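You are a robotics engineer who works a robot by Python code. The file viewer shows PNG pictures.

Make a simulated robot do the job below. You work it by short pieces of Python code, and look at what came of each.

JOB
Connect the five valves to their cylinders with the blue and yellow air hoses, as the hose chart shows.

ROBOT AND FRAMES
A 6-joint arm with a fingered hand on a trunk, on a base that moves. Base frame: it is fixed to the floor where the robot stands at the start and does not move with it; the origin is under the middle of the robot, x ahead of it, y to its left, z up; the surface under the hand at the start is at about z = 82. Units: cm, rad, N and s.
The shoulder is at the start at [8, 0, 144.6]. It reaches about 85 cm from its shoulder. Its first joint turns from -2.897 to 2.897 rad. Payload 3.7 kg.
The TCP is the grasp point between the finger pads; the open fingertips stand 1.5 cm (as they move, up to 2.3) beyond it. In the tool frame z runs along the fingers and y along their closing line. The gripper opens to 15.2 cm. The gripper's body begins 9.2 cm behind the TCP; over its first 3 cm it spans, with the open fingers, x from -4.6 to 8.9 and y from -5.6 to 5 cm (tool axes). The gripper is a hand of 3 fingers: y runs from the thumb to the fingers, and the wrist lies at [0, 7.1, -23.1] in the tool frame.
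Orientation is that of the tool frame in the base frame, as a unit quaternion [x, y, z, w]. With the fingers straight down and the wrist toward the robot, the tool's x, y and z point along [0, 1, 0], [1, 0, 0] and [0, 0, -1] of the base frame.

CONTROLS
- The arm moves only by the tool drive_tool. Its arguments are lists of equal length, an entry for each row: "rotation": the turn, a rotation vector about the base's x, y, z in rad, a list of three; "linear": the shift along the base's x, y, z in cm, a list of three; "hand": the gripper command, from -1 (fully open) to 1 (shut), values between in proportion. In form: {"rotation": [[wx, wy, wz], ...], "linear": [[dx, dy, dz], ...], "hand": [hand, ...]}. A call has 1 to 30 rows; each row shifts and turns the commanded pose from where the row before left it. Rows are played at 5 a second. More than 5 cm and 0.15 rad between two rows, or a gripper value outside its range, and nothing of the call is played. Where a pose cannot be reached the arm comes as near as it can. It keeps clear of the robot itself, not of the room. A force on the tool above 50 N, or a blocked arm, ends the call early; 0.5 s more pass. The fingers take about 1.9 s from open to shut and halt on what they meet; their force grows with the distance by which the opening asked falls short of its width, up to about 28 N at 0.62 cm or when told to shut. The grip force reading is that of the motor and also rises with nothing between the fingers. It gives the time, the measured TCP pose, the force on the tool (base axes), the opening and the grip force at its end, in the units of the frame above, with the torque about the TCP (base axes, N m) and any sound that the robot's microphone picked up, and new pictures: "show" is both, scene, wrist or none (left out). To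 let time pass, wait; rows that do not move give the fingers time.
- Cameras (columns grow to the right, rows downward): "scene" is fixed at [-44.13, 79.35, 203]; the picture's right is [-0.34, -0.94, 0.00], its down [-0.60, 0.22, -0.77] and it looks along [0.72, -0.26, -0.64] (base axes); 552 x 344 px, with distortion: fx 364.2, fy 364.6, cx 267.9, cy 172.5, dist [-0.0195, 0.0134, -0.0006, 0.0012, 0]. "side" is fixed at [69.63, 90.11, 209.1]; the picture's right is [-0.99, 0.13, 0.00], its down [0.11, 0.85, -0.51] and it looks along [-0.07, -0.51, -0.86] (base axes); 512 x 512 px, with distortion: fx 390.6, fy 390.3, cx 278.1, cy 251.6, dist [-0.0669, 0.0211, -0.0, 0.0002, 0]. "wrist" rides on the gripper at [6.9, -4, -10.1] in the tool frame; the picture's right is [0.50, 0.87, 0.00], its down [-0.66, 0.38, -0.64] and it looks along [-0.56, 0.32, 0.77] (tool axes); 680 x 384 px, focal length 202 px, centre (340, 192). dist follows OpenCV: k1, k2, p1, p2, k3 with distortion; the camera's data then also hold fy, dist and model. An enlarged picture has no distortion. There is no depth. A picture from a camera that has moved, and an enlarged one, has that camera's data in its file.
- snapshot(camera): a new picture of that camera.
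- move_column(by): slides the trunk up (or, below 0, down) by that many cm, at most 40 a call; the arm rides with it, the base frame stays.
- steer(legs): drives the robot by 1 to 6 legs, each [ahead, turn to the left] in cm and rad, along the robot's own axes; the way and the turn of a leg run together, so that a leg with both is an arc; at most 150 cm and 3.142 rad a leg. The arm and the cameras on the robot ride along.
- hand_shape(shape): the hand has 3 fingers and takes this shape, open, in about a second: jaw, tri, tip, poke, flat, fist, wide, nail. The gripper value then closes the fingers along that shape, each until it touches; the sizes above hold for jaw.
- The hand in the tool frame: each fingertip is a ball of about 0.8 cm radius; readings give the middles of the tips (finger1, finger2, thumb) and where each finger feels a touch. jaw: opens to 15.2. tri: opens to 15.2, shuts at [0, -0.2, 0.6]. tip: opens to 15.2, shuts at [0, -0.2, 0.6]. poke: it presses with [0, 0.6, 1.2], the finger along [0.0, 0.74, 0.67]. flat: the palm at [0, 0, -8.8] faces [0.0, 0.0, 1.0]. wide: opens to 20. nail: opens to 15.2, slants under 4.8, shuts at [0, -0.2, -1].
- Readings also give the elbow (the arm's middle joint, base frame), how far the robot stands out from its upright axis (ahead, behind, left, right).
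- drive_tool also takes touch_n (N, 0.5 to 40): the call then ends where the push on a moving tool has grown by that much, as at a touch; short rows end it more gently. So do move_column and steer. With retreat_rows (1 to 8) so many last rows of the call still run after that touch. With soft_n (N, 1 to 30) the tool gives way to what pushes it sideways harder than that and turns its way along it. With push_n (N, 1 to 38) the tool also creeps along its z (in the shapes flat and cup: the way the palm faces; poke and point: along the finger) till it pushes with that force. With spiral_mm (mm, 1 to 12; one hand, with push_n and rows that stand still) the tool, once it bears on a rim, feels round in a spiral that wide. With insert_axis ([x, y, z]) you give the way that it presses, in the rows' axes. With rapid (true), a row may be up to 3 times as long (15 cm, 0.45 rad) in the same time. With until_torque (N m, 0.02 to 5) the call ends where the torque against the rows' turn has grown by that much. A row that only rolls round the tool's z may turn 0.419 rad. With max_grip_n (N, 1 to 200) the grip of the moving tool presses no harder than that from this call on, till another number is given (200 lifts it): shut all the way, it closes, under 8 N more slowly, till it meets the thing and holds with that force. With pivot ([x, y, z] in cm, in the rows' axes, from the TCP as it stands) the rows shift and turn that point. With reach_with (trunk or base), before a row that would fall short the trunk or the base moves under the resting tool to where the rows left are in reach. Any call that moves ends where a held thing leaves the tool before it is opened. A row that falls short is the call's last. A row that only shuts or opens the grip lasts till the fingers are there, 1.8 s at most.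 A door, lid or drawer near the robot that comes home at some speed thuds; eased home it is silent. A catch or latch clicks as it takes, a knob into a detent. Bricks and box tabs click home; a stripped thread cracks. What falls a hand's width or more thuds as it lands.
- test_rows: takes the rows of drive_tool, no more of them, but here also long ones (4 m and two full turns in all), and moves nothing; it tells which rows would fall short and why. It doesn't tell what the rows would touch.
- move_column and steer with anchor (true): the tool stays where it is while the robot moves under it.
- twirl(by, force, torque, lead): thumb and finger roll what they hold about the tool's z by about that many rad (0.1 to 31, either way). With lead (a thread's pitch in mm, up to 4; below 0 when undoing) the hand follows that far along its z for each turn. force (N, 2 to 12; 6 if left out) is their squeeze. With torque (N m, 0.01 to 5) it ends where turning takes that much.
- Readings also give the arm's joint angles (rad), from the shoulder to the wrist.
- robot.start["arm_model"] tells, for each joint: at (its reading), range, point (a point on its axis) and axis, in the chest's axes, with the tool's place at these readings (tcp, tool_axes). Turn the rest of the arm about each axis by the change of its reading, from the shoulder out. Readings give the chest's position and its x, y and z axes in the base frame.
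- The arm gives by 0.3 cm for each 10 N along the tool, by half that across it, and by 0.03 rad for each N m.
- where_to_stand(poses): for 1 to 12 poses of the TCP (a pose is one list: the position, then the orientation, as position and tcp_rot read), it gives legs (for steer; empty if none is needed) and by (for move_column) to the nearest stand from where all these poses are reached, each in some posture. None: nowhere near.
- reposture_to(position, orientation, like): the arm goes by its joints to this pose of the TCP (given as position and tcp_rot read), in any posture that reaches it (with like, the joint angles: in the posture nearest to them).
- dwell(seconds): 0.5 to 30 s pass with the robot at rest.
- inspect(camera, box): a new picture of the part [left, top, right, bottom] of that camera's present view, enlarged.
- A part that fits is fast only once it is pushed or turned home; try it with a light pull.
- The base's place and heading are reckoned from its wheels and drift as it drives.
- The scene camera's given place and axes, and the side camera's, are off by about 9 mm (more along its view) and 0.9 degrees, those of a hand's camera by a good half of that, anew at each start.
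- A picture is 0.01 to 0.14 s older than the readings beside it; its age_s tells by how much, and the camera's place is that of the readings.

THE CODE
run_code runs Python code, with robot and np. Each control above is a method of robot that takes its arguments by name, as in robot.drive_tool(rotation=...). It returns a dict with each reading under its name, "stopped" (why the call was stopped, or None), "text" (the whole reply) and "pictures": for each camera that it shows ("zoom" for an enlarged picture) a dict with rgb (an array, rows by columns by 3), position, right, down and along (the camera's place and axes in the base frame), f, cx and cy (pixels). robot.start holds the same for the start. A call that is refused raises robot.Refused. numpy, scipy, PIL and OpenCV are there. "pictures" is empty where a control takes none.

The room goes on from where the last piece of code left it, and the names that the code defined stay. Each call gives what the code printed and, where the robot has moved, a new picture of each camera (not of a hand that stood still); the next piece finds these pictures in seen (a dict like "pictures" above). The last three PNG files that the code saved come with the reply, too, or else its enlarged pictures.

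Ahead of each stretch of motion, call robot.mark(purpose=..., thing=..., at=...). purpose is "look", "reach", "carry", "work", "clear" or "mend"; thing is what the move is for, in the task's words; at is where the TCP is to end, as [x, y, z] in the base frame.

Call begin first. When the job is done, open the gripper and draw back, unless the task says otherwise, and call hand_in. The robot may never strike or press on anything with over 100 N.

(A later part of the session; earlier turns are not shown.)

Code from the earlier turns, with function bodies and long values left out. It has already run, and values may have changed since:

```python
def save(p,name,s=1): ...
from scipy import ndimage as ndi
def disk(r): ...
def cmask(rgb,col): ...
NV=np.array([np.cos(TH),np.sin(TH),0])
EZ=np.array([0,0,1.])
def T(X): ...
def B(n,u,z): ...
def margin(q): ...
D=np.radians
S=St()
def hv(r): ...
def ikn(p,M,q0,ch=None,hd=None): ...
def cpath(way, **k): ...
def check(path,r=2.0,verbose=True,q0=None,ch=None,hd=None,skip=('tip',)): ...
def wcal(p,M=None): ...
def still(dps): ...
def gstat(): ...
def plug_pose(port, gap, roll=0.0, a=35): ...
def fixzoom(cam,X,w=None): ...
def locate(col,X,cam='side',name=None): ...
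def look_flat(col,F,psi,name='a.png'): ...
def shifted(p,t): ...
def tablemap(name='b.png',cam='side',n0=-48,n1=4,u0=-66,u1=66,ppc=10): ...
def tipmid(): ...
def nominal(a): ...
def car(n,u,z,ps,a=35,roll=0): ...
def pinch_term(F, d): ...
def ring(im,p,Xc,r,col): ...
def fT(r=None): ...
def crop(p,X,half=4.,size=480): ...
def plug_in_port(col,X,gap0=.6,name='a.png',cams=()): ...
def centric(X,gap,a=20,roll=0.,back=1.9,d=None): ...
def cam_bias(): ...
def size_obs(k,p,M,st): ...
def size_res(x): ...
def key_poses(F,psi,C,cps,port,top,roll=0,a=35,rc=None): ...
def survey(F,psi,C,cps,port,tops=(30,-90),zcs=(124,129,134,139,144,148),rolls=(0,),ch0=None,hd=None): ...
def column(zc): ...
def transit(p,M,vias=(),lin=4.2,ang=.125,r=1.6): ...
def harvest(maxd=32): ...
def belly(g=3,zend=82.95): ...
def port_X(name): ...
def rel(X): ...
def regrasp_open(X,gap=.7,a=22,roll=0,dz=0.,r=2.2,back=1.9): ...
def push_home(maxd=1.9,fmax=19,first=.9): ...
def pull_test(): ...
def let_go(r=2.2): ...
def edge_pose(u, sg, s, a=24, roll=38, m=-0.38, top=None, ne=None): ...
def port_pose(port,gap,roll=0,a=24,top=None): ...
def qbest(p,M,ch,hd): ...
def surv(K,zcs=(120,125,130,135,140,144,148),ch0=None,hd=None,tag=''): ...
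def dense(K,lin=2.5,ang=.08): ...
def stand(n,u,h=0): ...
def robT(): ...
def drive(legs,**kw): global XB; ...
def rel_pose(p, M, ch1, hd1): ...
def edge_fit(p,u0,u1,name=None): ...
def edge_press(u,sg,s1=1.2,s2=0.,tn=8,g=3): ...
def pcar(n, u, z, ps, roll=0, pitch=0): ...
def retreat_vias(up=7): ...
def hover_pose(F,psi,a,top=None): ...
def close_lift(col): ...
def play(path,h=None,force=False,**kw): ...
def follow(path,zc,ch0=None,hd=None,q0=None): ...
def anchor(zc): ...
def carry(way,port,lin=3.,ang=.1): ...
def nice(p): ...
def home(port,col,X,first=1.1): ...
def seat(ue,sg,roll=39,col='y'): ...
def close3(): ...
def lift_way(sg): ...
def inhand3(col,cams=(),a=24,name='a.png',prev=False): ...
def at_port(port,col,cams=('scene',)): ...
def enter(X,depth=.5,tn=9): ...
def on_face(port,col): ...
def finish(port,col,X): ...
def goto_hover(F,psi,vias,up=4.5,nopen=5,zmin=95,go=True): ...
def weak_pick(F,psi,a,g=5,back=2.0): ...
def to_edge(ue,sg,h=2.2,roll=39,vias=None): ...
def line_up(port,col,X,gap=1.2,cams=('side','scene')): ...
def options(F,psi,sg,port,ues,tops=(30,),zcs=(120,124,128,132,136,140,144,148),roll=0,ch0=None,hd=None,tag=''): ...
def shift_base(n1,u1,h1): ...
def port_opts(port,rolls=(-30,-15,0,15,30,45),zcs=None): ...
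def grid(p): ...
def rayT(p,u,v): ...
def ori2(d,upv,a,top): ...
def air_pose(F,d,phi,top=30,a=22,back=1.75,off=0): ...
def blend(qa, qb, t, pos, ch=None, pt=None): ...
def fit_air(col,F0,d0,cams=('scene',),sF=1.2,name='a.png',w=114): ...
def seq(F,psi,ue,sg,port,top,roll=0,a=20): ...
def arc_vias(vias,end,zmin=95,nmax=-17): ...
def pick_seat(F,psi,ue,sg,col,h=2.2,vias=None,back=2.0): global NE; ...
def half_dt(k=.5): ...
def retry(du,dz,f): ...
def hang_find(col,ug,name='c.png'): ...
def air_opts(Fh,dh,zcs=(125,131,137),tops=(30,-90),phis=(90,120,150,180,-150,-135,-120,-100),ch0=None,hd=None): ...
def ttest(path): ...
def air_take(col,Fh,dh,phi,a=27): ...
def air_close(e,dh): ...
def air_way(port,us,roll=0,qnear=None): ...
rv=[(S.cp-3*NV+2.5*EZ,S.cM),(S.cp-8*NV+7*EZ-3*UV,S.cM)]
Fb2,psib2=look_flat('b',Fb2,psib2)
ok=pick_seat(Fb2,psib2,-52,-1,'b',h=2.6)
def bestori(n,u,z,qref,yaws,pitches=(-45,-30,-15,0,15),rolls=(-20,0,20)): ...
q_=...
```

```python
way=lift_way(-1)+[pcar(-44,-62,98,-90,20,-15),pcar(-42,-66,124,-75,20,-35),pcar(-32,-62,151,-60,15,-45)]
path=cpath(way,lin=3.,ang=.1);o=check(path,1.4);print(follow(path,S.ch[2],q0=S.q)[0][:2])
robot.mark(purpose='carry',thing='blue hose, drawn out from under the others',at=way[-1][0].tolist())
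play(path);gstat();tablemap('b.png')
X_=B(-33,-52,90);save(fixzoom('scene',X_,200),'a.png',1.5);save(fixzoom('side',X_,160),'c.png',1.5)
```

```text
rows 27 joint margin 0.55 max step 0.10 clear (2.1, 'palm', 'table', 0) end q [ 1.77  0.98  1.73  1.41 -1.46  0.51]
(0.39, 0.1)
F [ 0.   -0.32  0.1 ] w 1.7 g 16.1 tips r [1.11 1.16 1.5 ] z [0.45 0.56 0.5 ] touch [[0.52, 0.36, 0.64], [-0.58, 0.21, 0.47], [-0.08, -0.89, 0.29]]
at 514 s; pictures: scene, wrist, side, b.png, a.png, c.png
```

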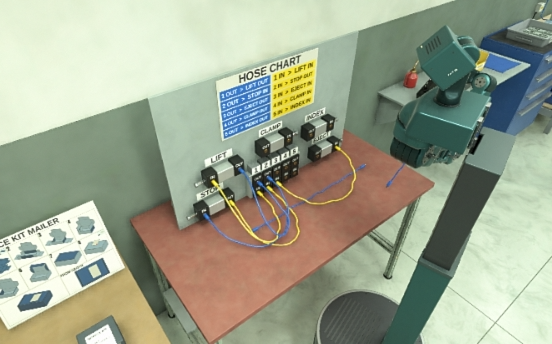

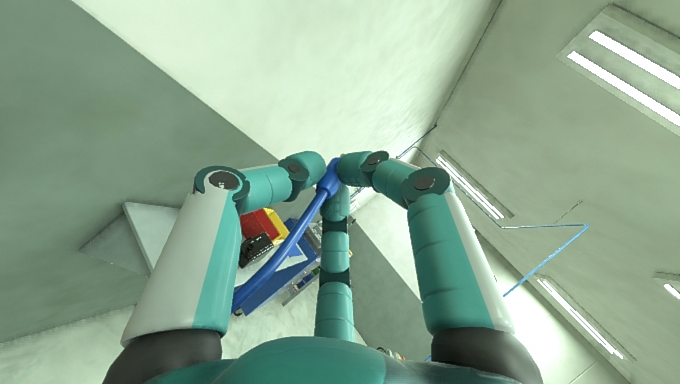

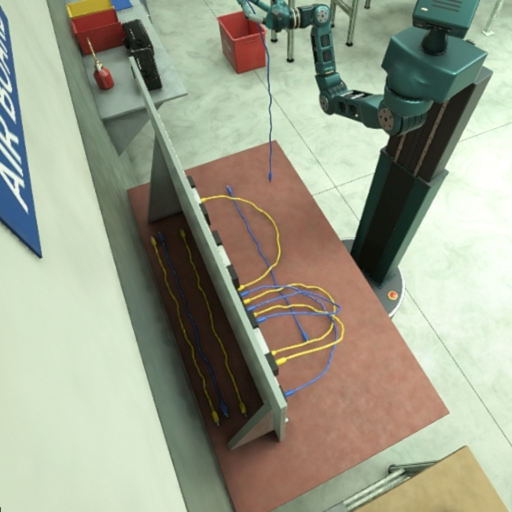

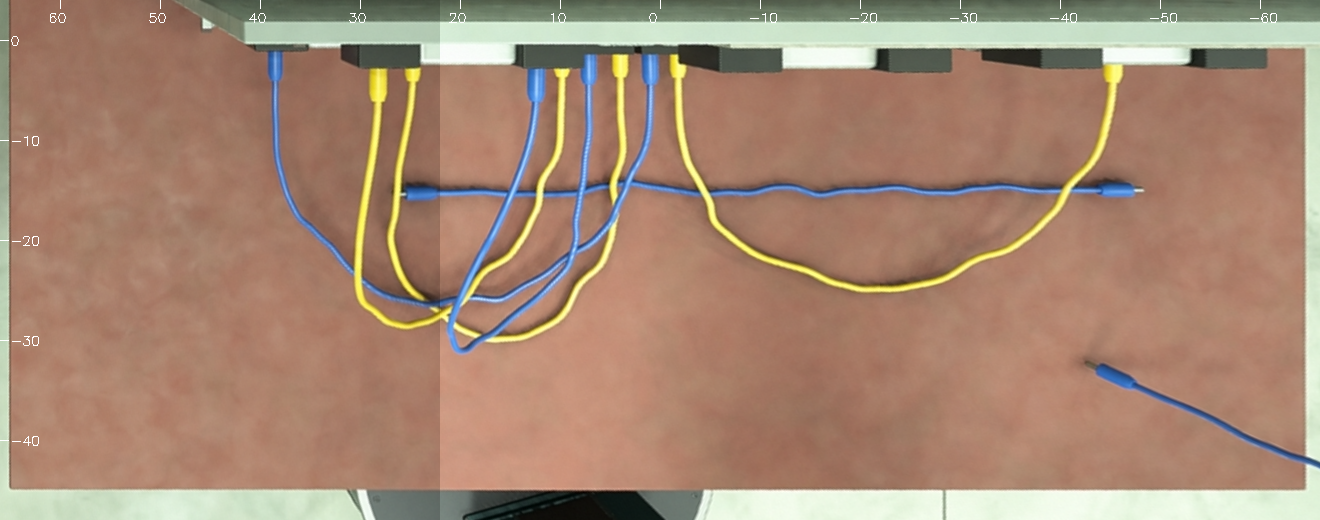

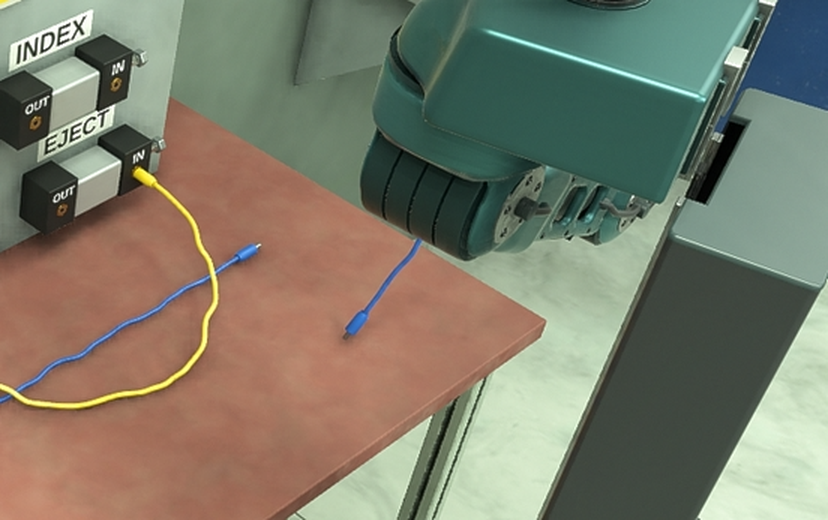

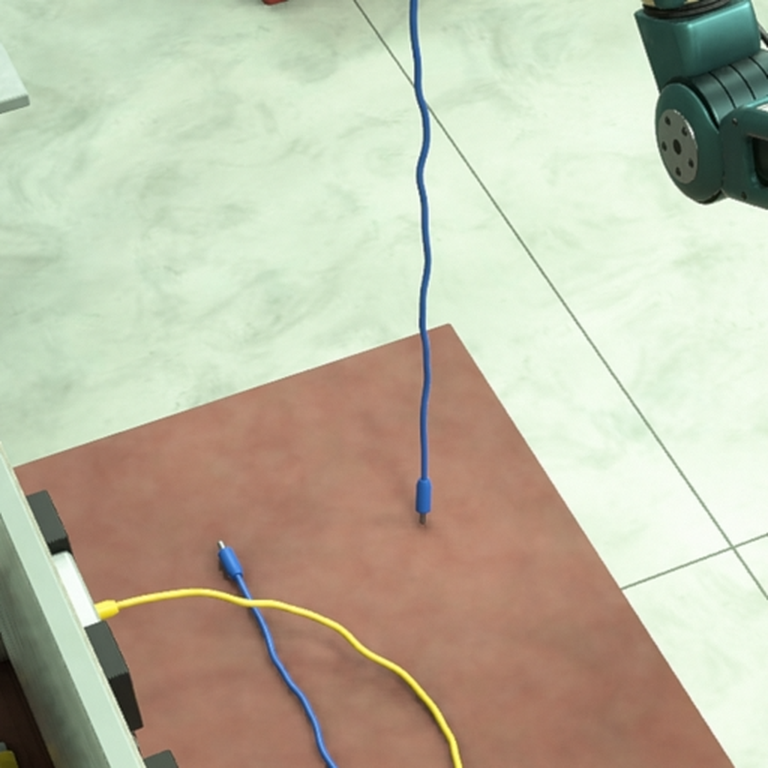

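```python
play(still([.8*EZ,.8*EZ,.6*EZ,.5*EZ,.4*EZ,.3*EZ]))
X_=B(-33,-52,86)
def tri(col,X,ws=(120,100)):
    ps=[fixzoom('scene',X,ws[0]),fixzoom('side',X,ws[1])];save(np.hstack([grid(ps[0]),grid(ps[1])[:ps[0]['rgb'].shape[0]]]) if False else grid(ps[0]),'a.png');save(grid(ps[1]),'c.png');return ps
ps_=tri('b',X_)
for p_ in ps_:
    m_=ndi.binary_opening(cmask(p_['rgb'],'b'),disk(5));L_,n_=ndi.label(m_);print([(np.round(c[::-1]),[np.round(o_+d_*(z-o_[2])/d_[2],1) for o_,d_ in [rayT(p_,c[1],c[0])] for z in(85,87)]) for c in ndi.center_of_mass(m_,L_,range(1,n_+1))])
```

```text
[(array([ 98., 137.]), [array([-16.5, -42.7,  85. ]), array([-17.9, -40.6,  87. ])]), (array([274., 190.]), [array([-34.1, -50.7,  85. ]), array([-35.2, -48.5,  87. ])])]
[(array([290., 268.]), [array([-35.5, -50.7,  85. ]), array([-34.7, -48.9,  87. ])]), (array([ 89., 411.]), [array([-14.4, -43.3,  85. ]), array([-14. , -41.7,  87. ])])]
at 516 s; pictures: scene, wrist, side, a.png, c.png
```

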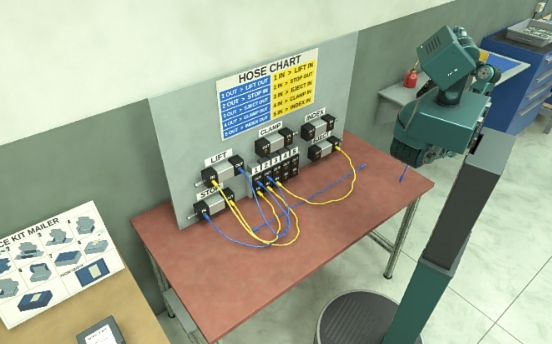

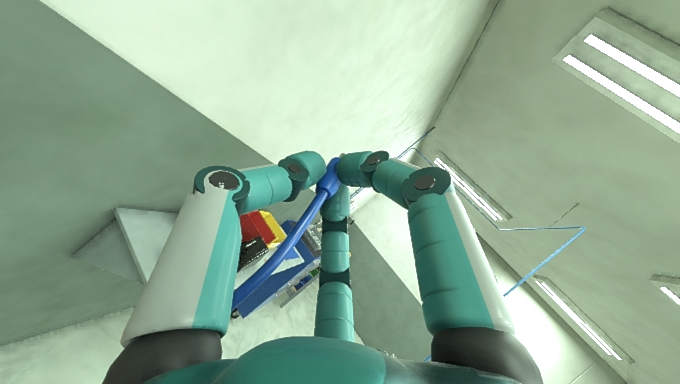

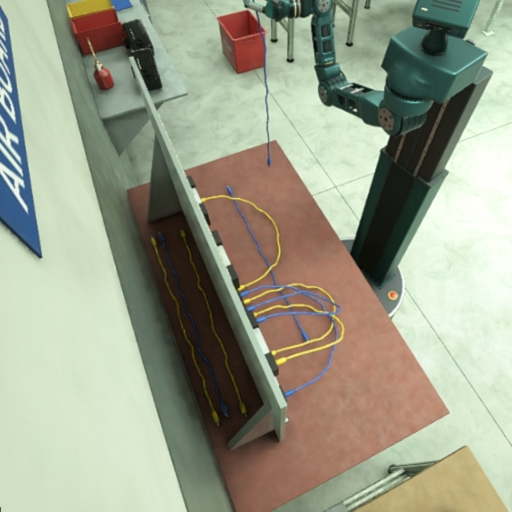

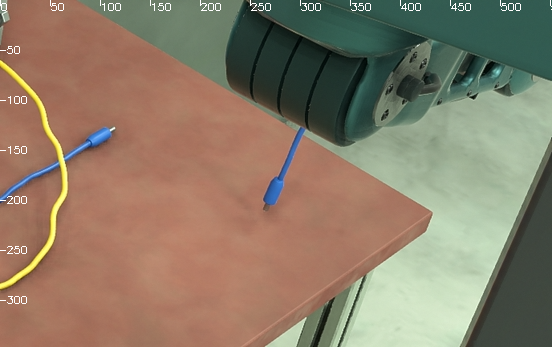

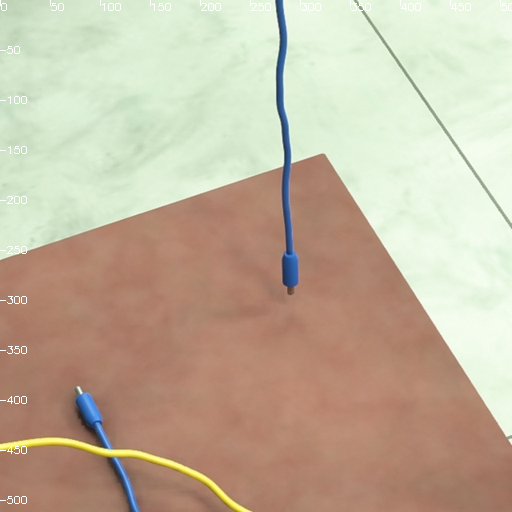

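```python
def blobs(col,X,zs=(85,87),w=(120,100),r=5):
    for cam,w_ in zip(('scene','side'),w):
        p_=fixzoom(cam,X,w_);m_=ndi.binary_opening(cmask(p_['rgb'],col),disk(r));L_,n_=ndi.label(m_)
        print(cam,[[np.round(o_+d_*(z-o_[2])/d_[2],1).tolist() for o_,d_ in [rayT(p_,c[1],c[0])] for z in zs] for c in ndi.center_of_mass(m_,L_,range(1,n_+1))])
blobs('b',B(-33,-52,86))
inhand3('b',cams=(),prev=True)
port_opts('EJECT_OUT',rolls=(-25,-15,-5),zcs=(S.ch[2],))
q_=S.q;W=[]
for (n,u,z,yaws) in [(-31,-52,150,(-60,-50)),(-29,-40,140,(-50,-40,-30)),(-27,-28,122,(-40,-25,-10)),(-24,-22,104,(-25,-10,0)),(-12,-26,92,(-5,0))]:
    o=bestori(n,u,z,q_,yaws,rolls=(-15,0,15));q_=o[4];print((n,u,z),o[1:4],q_.round(2),round(margin(q_),2))
```

```text
scene [[[-16.5, -42.7, 85.0], [-17.9, -40.6, 87.0]], [[-36.7, -55.8, 85.0], [-37.8, -53.4, 87.0]]]
side [[[-37.7, -55.7, 85.0], [-36.9, -53.9, 87.0]], [[-14.4, -43.3, 85.0], [-14.0, -41.7, 87.0]]]
in hand: moved [-0.14 -0.49  0.1 ] turned 9.5 beta 17.5 inl [32] | yaw -48.6 pitch 40.4 tip [-31.03 -62.59 154.9 ] offs []
 lower tips behind F 1.81 top 1.30 dist [1.45, 1.31, 1.11] side -4.5
roll -25: | 137 m0.69 e1.1 w-1.2 c2.6 
roll -15: | 137 m0.62 e1.0 w-1.3 c2.6 
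roll -5: | 137 m0.56 e0.8 w-1.3 c2.7 
(-31, -52, 150) (-50, 15, -45) [ 1.73  0.77  2.12  1.45 -1.37  0.72] 0.44
(-29, -40, 140) (-30, 15, -45) [ 1.72  0.44  2.25  1.8  -1.5   0.52] 0.31
(-27, -28, 122) (-25, 15, -45) [ 1.58 -0.16  2.21  1.77 -1.6  -0.12] 0.36
(-24, -22, 104) (-25, 15, -15) [ 1.42 -0.39  2.16  1.37 -1.57 -0.02] 0.41
(-12, -26, 92) (-5, 0, 0) [ 1.14  0.12  1.54  1.01 -1.62 -0.14] 0.38
at 520 s; pictures: a.png
```

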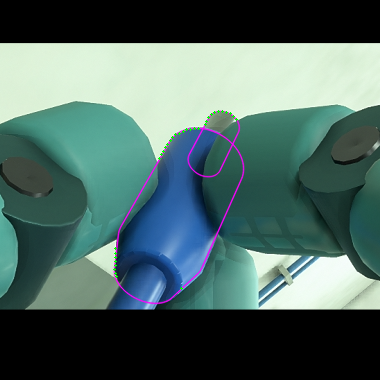

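```python
port='EJECT_OUT';pp,Mp=plug_pose(port,2.2,D(-10),24)
way=[pcar(-30,-54,150,-50,15,-45),pcar(-27,-40,139,-35,15,-42),pcar(-26,-28,121,-25,12,-35),pcar(-23,-23,103,-18,5,-15),pcar(-12,-26,91.5,-4,-7,0),(pp,Mp)]
carry(way,port)
X=at_port(port,'b',cams=('side','scene'));tablemap('c.png')
```

```text
rows 33 joint margin 0.15 max step 0.14 clear (4.7, 'finger', 'table', 32) end q [ 0.98  0.34  1.16  0.89 -1.4  -0.32]
body/joint margin (0.15, 0.14)
T [ -5.36 -26.73  89.83] err [0.12 0.08 0.02] 0.005 F [ 0.23 -0.92 -0.1 ] q [ 0.98  0.35  1.16  0.89 -1.41 -0.32] zc 137.3 tips r [1.05 1.09 1.5 ] z [0.38 0.37 0.5 ] grip 15.6 
F [ 0.23 -0.92 -0.1 ] w 1.64 g 15.6 tips r [1.05 1.09 1.5 ] z [0.38 0.37 0.5 ] touch [[0.44, 0.12, 0.47], [-0.48, 0.2, 0.42], [0.05, -1.04, 0.44]] 
ports [('EJECT_OUT', [-0.12, 0.15, 0.11])]
EJECT_OUT seen [ -0.1  -26.44  89.38] model [ -0.01 -26.55  89.29] e 1.03 n 186
in hand: moved [-0.07 -0.04 -0.24] turned 4.8 beta 12.7 inl [31, 56, 28] | yaw -0.0 pitch -5.0 tip [ -2.31 -26.57  89.17] offs [array([-0.  ,  0.06, -0.03]), array([-0.02,  0.03, -0.04])]
 lower tips behind F 1.56 top 1.24 dist [1.31, 1.18, 1.2] side -3.6
rel [2.25 0.11 0.18]
at 529 s; pictures: scene, wrist, side, a.png, b.png, c.png
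```

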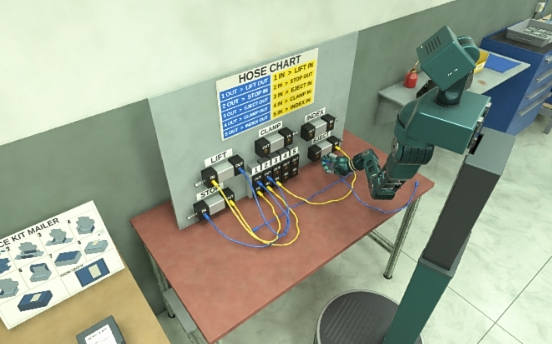

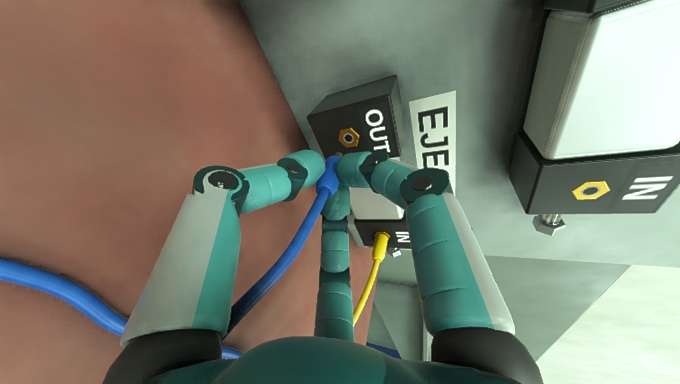

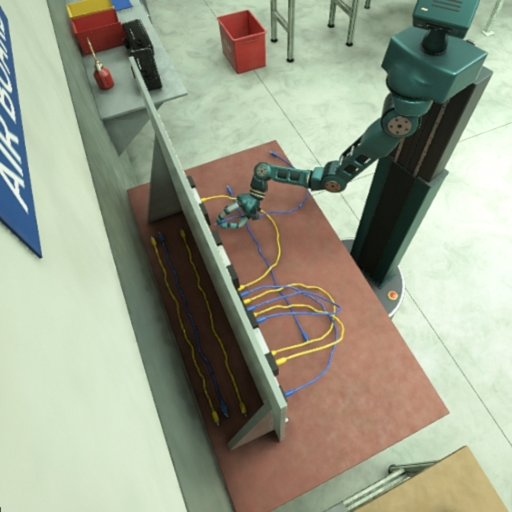

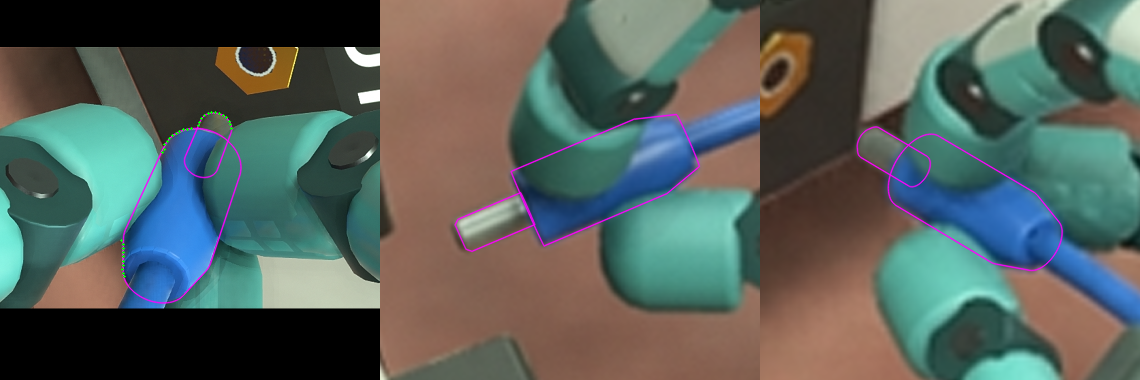

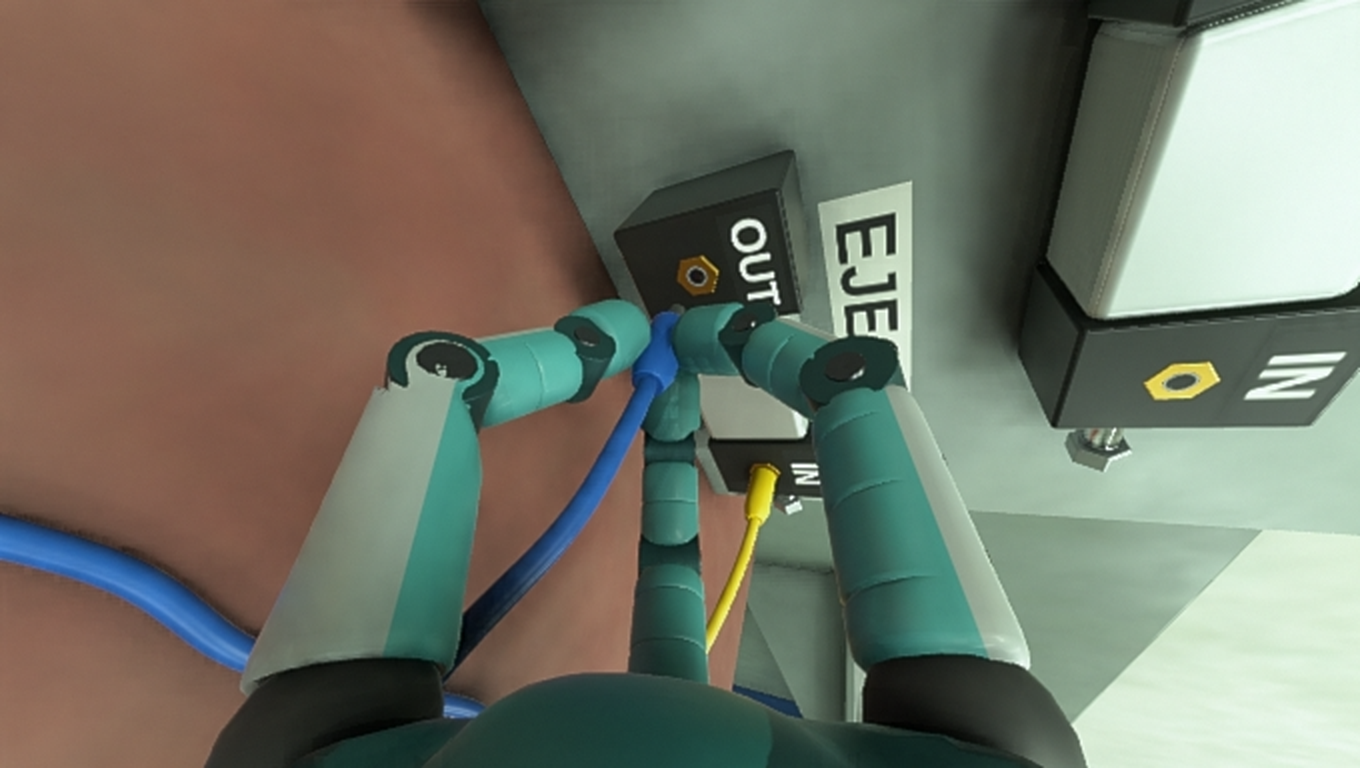

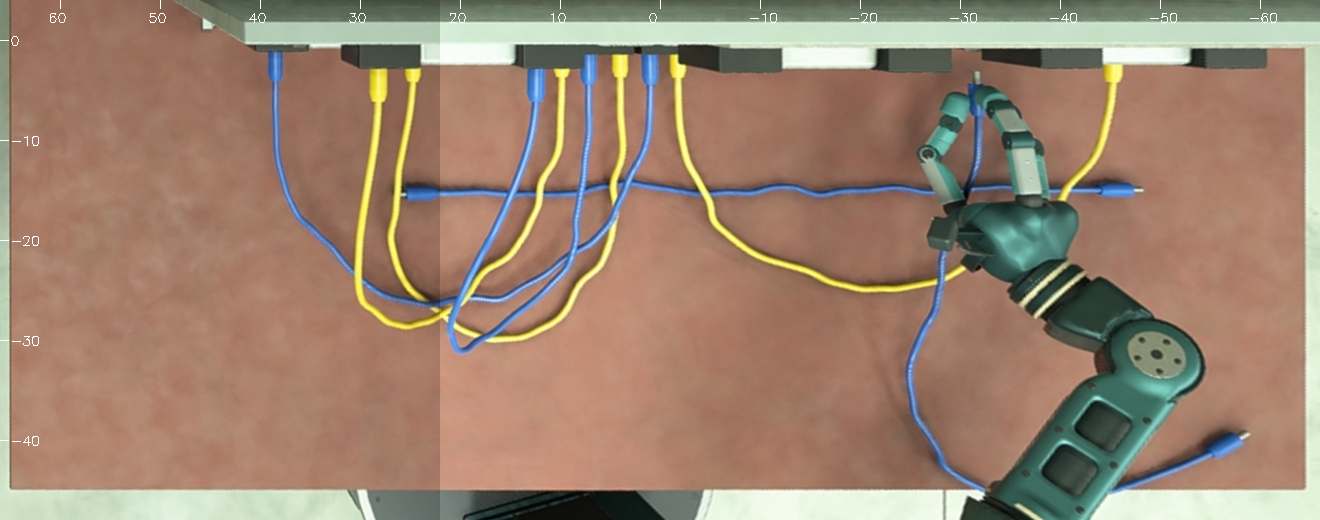

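```python
X=line_up(port,'b',X,gap=1.4)
```

```text
EJECT_OUT seen [ -0.07 -26.43  89.38] model [ -0.01 -26.55  89.29] e 1.21 n 149
in hand: moved [ 0.13 -0.12  0.11] turned 0.3 beta 12.4 inl [27, 52, 30] | yaw 0.1 pitch -0.3 tip [ -1.42 -26.33  89.29] offs [array([ 0.05,  0.05, -0.01]), array([ 0.03,  0.07, -0.01])]
 lower tips behind F 1.63 top 1.36 dist [1.32, 1.36, 1.1] side -3.5
rel [ 1.38 -0.12  0.08]
at 530 s; pictures: scene, wrist, side, a.png
```

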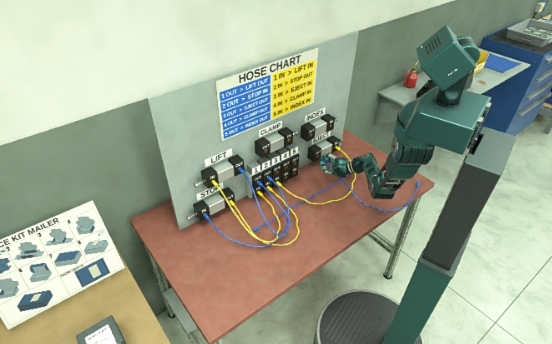

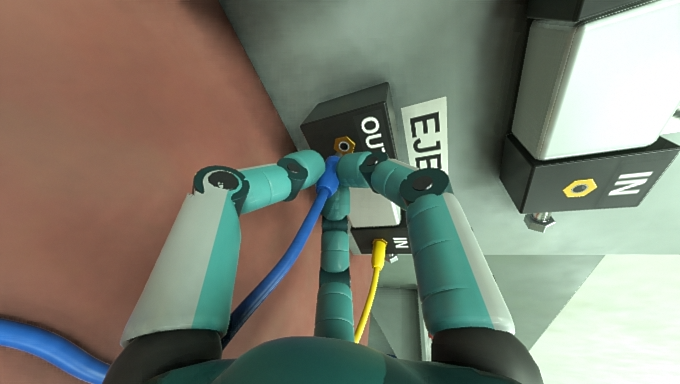

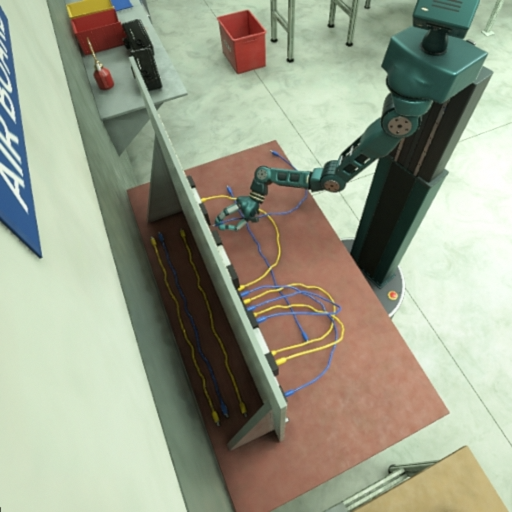

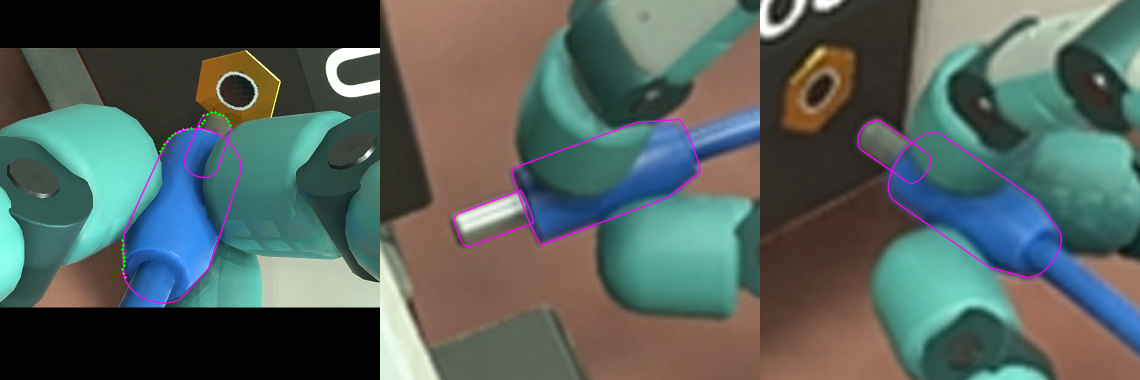

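```python
S.Ft=S.Ft-.5*np.array([.13,-.12,.11]);print(rel(X))
ok=finish(port,'b',X);print(ok)
```

```text
[ 1.44 -0.03  0.08]
entered 0.28, stopped False F [-3.67 -0.29  1.4 ] w 1.57 g 16.1 tips r [1.05 1.09 1.54] z [0.38 0.37 0.58] touch [[0.59, 0.05, 0.47], [-0.49, 0.14, 0.37], [0.03, -1.03, 0.46]] 
HEARD snap
 push 1.04 moved 0.88 [-8.9 -1.1  1.6] snap
F [-8.88 -1.12  1.6 ] w 1.68 g 24.3 tips r [1.05 0.91 1.43] z [0.33 0.4  0.55] touch [[0.49, 0.1, 0.54], [-0.51, 0.12, 0.41], [-0.03, -1.01, 0.36]] 
pull [7.6 0.7 1.4] moved -0.18
F [-0.04  0.54 -0.5 ] w 2.79 g 0.1 tips r [2.19 2.18 2.13] z [0.58 0.61 0.52] touch None 
gap 0.13 yaw 0.4 pitch 1.2 inl [87]
11 seated
True
at 538 s; pictures: scene, wrist, side, a.png, c.png
```

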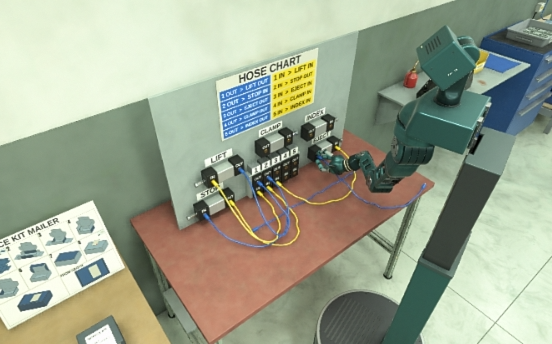

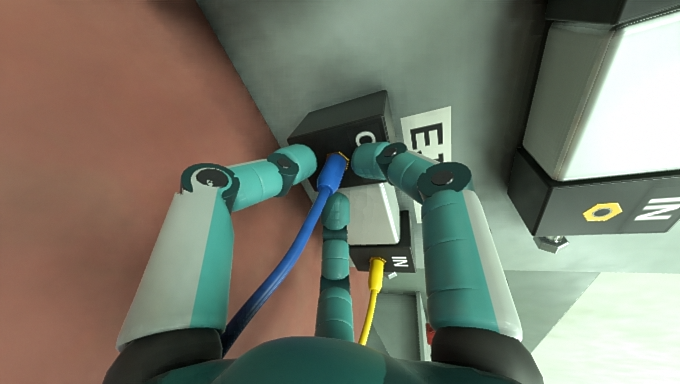

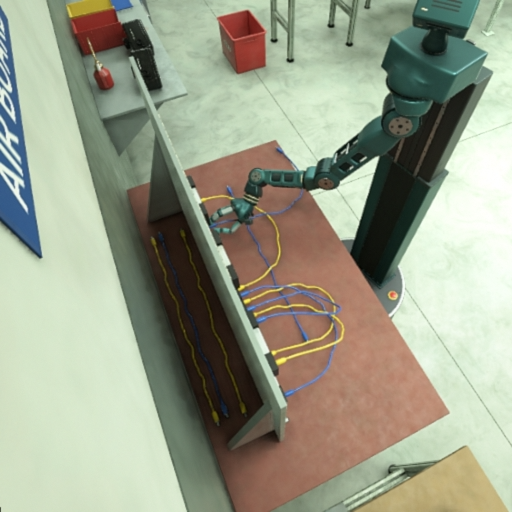

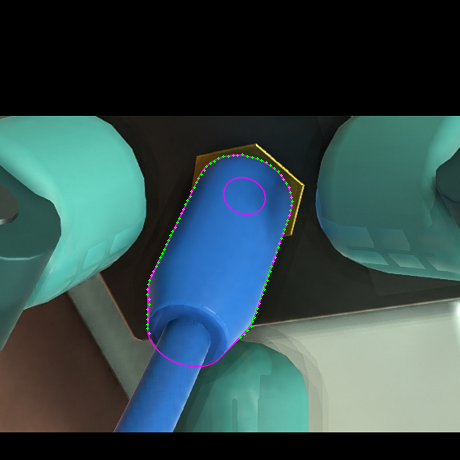

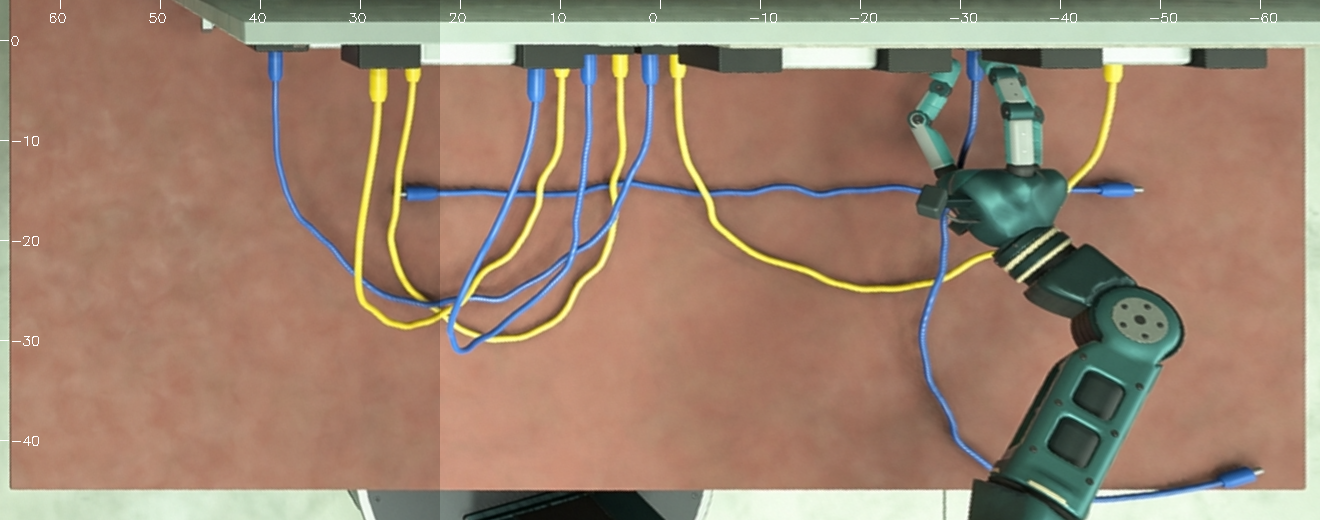

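```python
Fp,psi,im=locate('b',B(-43.4,-58.5,82.7),name='a.png')
X_=B(-44,-52,82);save(np.hstack([crop(fixzoom('side',X_,100),X_,14,480),crop(fixzoom('scene',X_,100),X_,14,480)]),'b.png')
options(Fp,psi,-1,'3O',(-52,-55,-57),zcs=(S.ch[2],S.ch[2]-4))
rv=[(S.cp-3*NV+2.5*EZ,S.cM),(S.cp-8*NV+6*EZ,S.cM)]
goto_hover(Fp,psi,rv,zmin=96,go=False)
```

```text
side F [-43.14 -58.52] yaw -72.5 e 0.27
 3O top 30 ue -52  137:0.42(-1.0) 133:0.42(-1.1)
 3O top 30 ue -55  137:0.46(-1.0) 133:0.47(-1.1)
 3O top 30 ue -57  137:0.49(-1.0) 133:0.50(-1.1)
rows 18 joint margin 0.42 max step 0.21 clear (3.7, 'finger', 'table', 17) end q [ 1.76  0.16  1.49  0.72 -1.32  0.46]
  low 86.7 n max -3.3
[[-3.0, -27.0, 91.0], [-9.0, -26.0, 94.0], [-12.0, -31.0, 97.0], [-16.0, -38.0, 97.0], [-21.0, -43.0, 97.0], [-27.0, -48.0, 95.0], [-33.0, -52.0, 93.0], [-40.0, -55.0, 92.0], [-43.0, -56.0, 88.0]] [(0.42, 0.21, array([ 0.94,  0.43,  0.94,  0.99, -1.26, -0.47]), array([ 1.76,  0.16,  1.49,  0.72, -1.32,  0.46]))]
at 538 s; pictures: a.png, b.png
```

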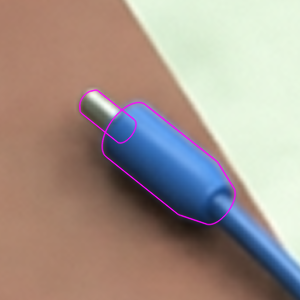

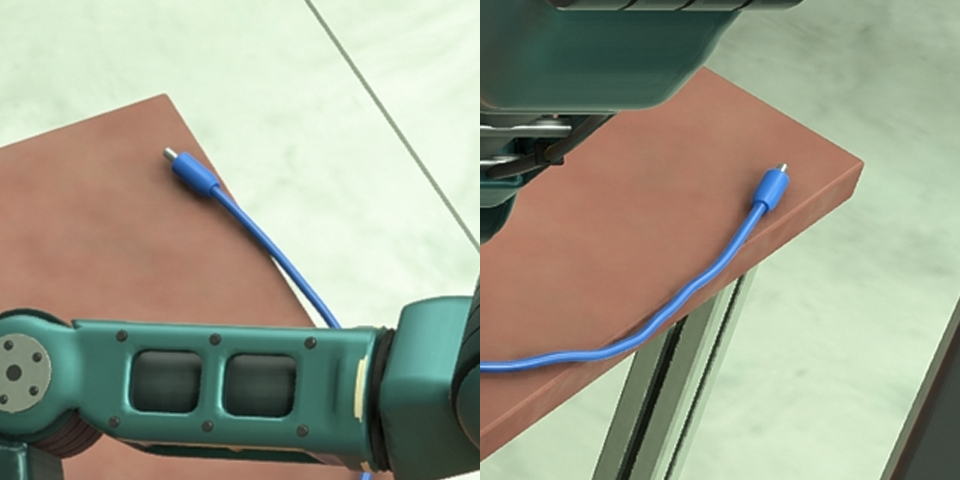

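```python
goto_hover(Fp,psi,rv,zmin=96,nopen=6)
Fp,psi=look_flat('b',Fp,psi)
b_=wcal(S.wp);print(edge_fit(b_,-64,-50,name='c.png'),T(b_['position']))
save(S.wp,'b.png',2)
```

```text
rows 18 joint margin 0.42 max step 0.21 clear (3.7, 'finger', 'table', 17) end q [ 1.76  0.16  1.49  0.72 -1.32  0.46]
  low 86.7 n max -3.3
T [-43.27 -55.85  86.57] err [-0.04 -0.15 -0.09] 0.006 F [-0.16  0.16  0.  ] q [ 1.77  0.17  1.47  0.73 -1.31  0.45] zc 137.26 tips r [1.64 1.6  1.62] z [0.62 0.59 0.57] grip 0.2 
flat [-43.01 -58.35] yaw -73.0 shift [0.13 0.17] inl 67 e 0.38
None [-38.75 -48.18  95.67]
at 542 s; pictures: scene, wrist, side, a.png, c.png, b.png
```

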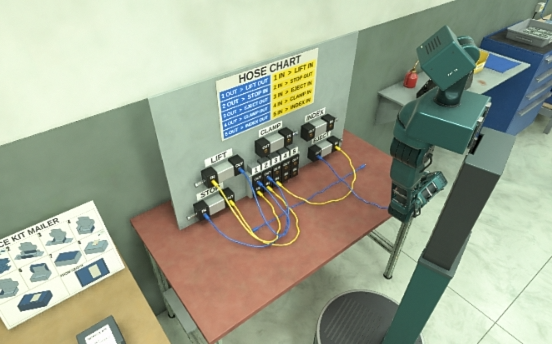

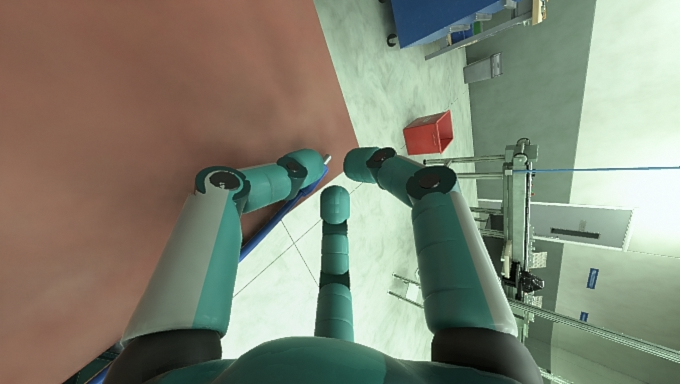

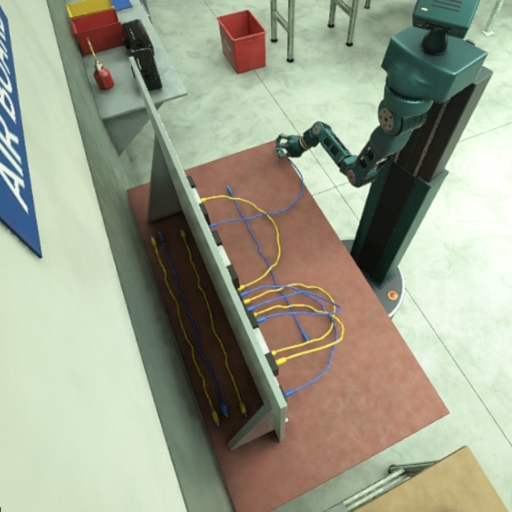

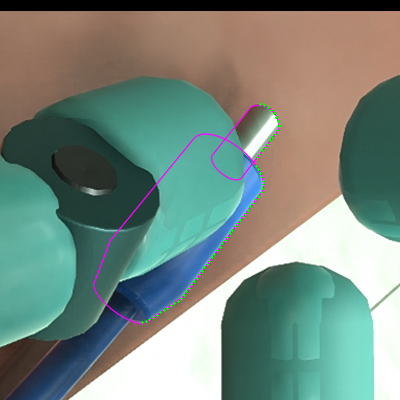

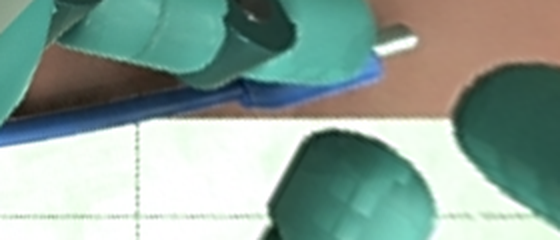

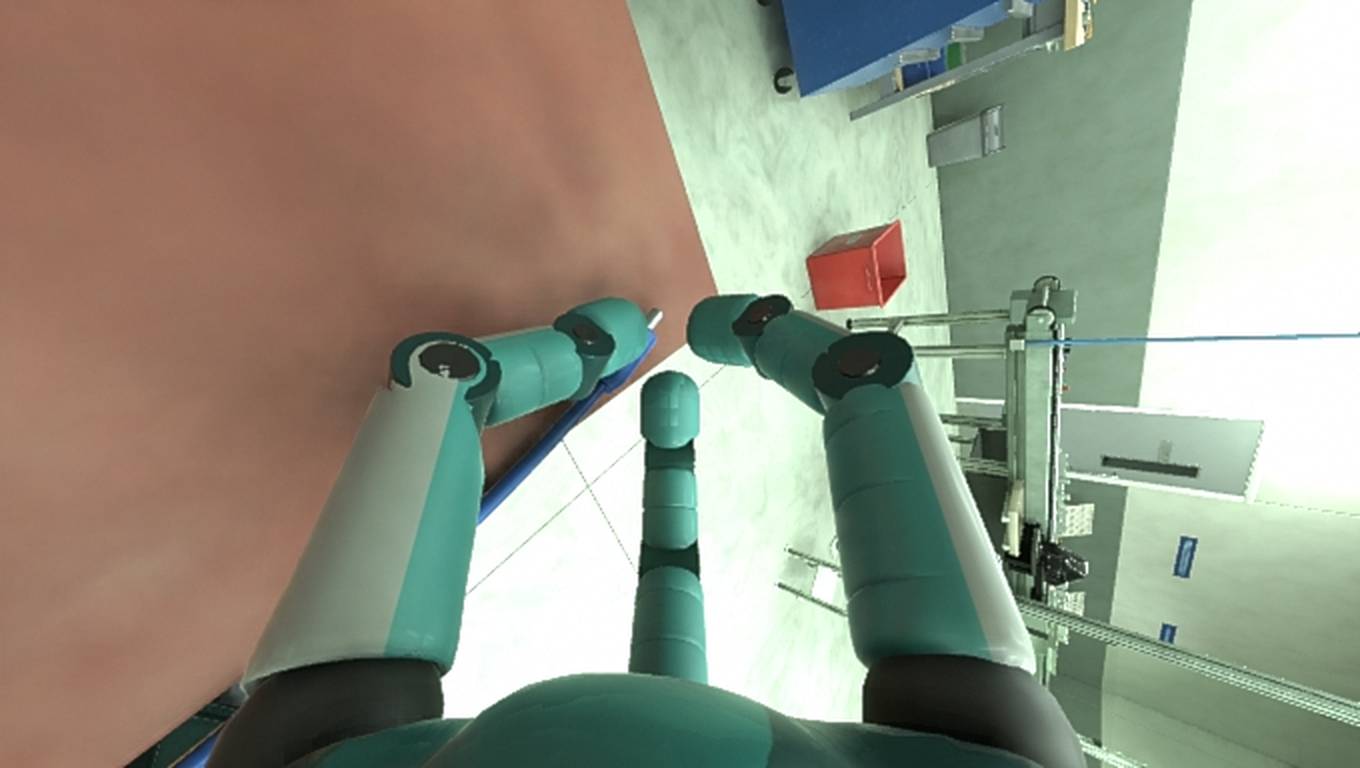

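```python
NE=-44.97
ok=pick_seat(Fp,psi,-57,-1,'b',h=1.0);print(ok)
```

```text
pinch: tips z [82.86 82.98] F [-0.47 -0.16  0.4 ] w 1.54 g 3.2 tips r [1.   1.68 1.53] z [0.41 0.57 0.62] touch [None, [-1.2, 0.24, 0.75], [-0.34, -1.01, 0.65]] 
rows 15 joint margin 0.76 max step 0.09 clear (1.5, 'finger', 'table', 0) end q [ 1.91  0.14  1.02  1.68 -1.03 -0.05]
F [-0.48  0.47 -0.7 ] w 1.54 g 3.2 tips r [1.17 1.68 1.53] z [0.36 0.57 0.62] touch [None, [-1.09, 0.09, 0.65], [-0.5, -1.12, 0.7]] 
edge n -45.07 at u -62.4 slope -0.014 pts 21 -63.9 -60.4
NE -44.955461762185216
sunk, stopped False s 0.21 side 0.02
F [1.36 0.3  1.5 ] w 1.68 g 0.0 tips r [1.2  1.68 1.74] z [0.51 0.57 0.6 ] touch [[0.47, 0.21, 0.79], None, [-0.22, -0.84, 0.68]] 
 tips [[-46.09, -57.46, 83.62], [-46.02, -56.65, 81.19], [-43.76, -56.73, 83.11]] touch [[-45.63, -57.43, 83.04], [-44.57, -56.88, 82.64]]
True
at 551 s; pictures: scene, wrist, side, c.png, b.png
```

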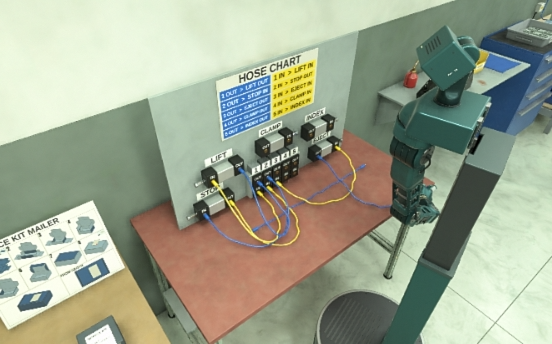

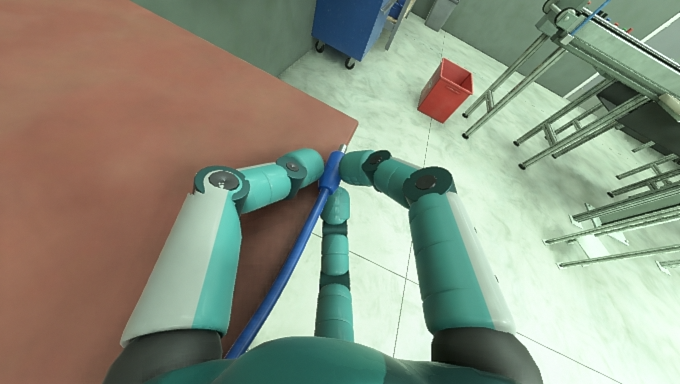

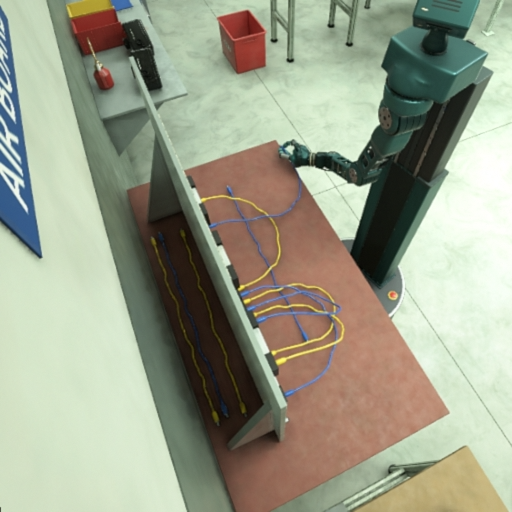

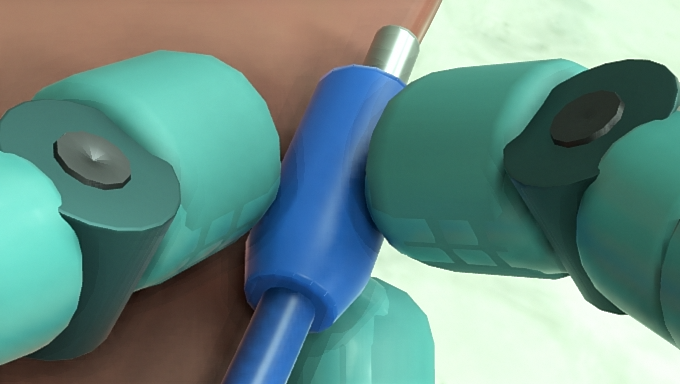

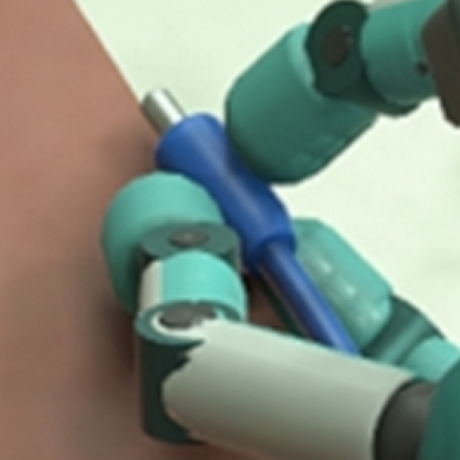

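```python
play(still([.03*S.up-.04*NV]*2+[0*EZ]*2),hv(1.0),max_grip_n=16);gstat()
inhand3('b',cams=('side',));port_opts('3O',rolls=(-15,0,15),zcs=(S.ch[2],))
```

```text
F [-0.41  0.03 -0.5 ] w 1.43 g 10.9 tips r [1.22 1.26 1.24] z [0.38 0.55 0.52] touch [[0.59, 0.26, 0.62], [-0.68, 0.3, 0.36], [-0.07, -0.74, 0.47]] 
in hand: moved [-0.01  0.01  0.02] turned 0.6 beta 20.8 inl [33, 26] | yaw -85.5 pitch -0.9 tip [-45.   -60.09  82.57] offs [array([ 0.14,  0.1 , -0.12])]
 lower tips behind F 2.07 top 1.57 dist [1.42, 1.24, 1.04] side 3.3
roll -15: | 137 m0.79 e1.6 w-1.0 c2.6 
roll 0: | 137 m0.82 e1.5 w-1.0 c2.6 
roll 15: | 137 m0.88 e1.5 w-1.0 c2.6
at 552 s; pictures: scene, wrist, side, a.png
```

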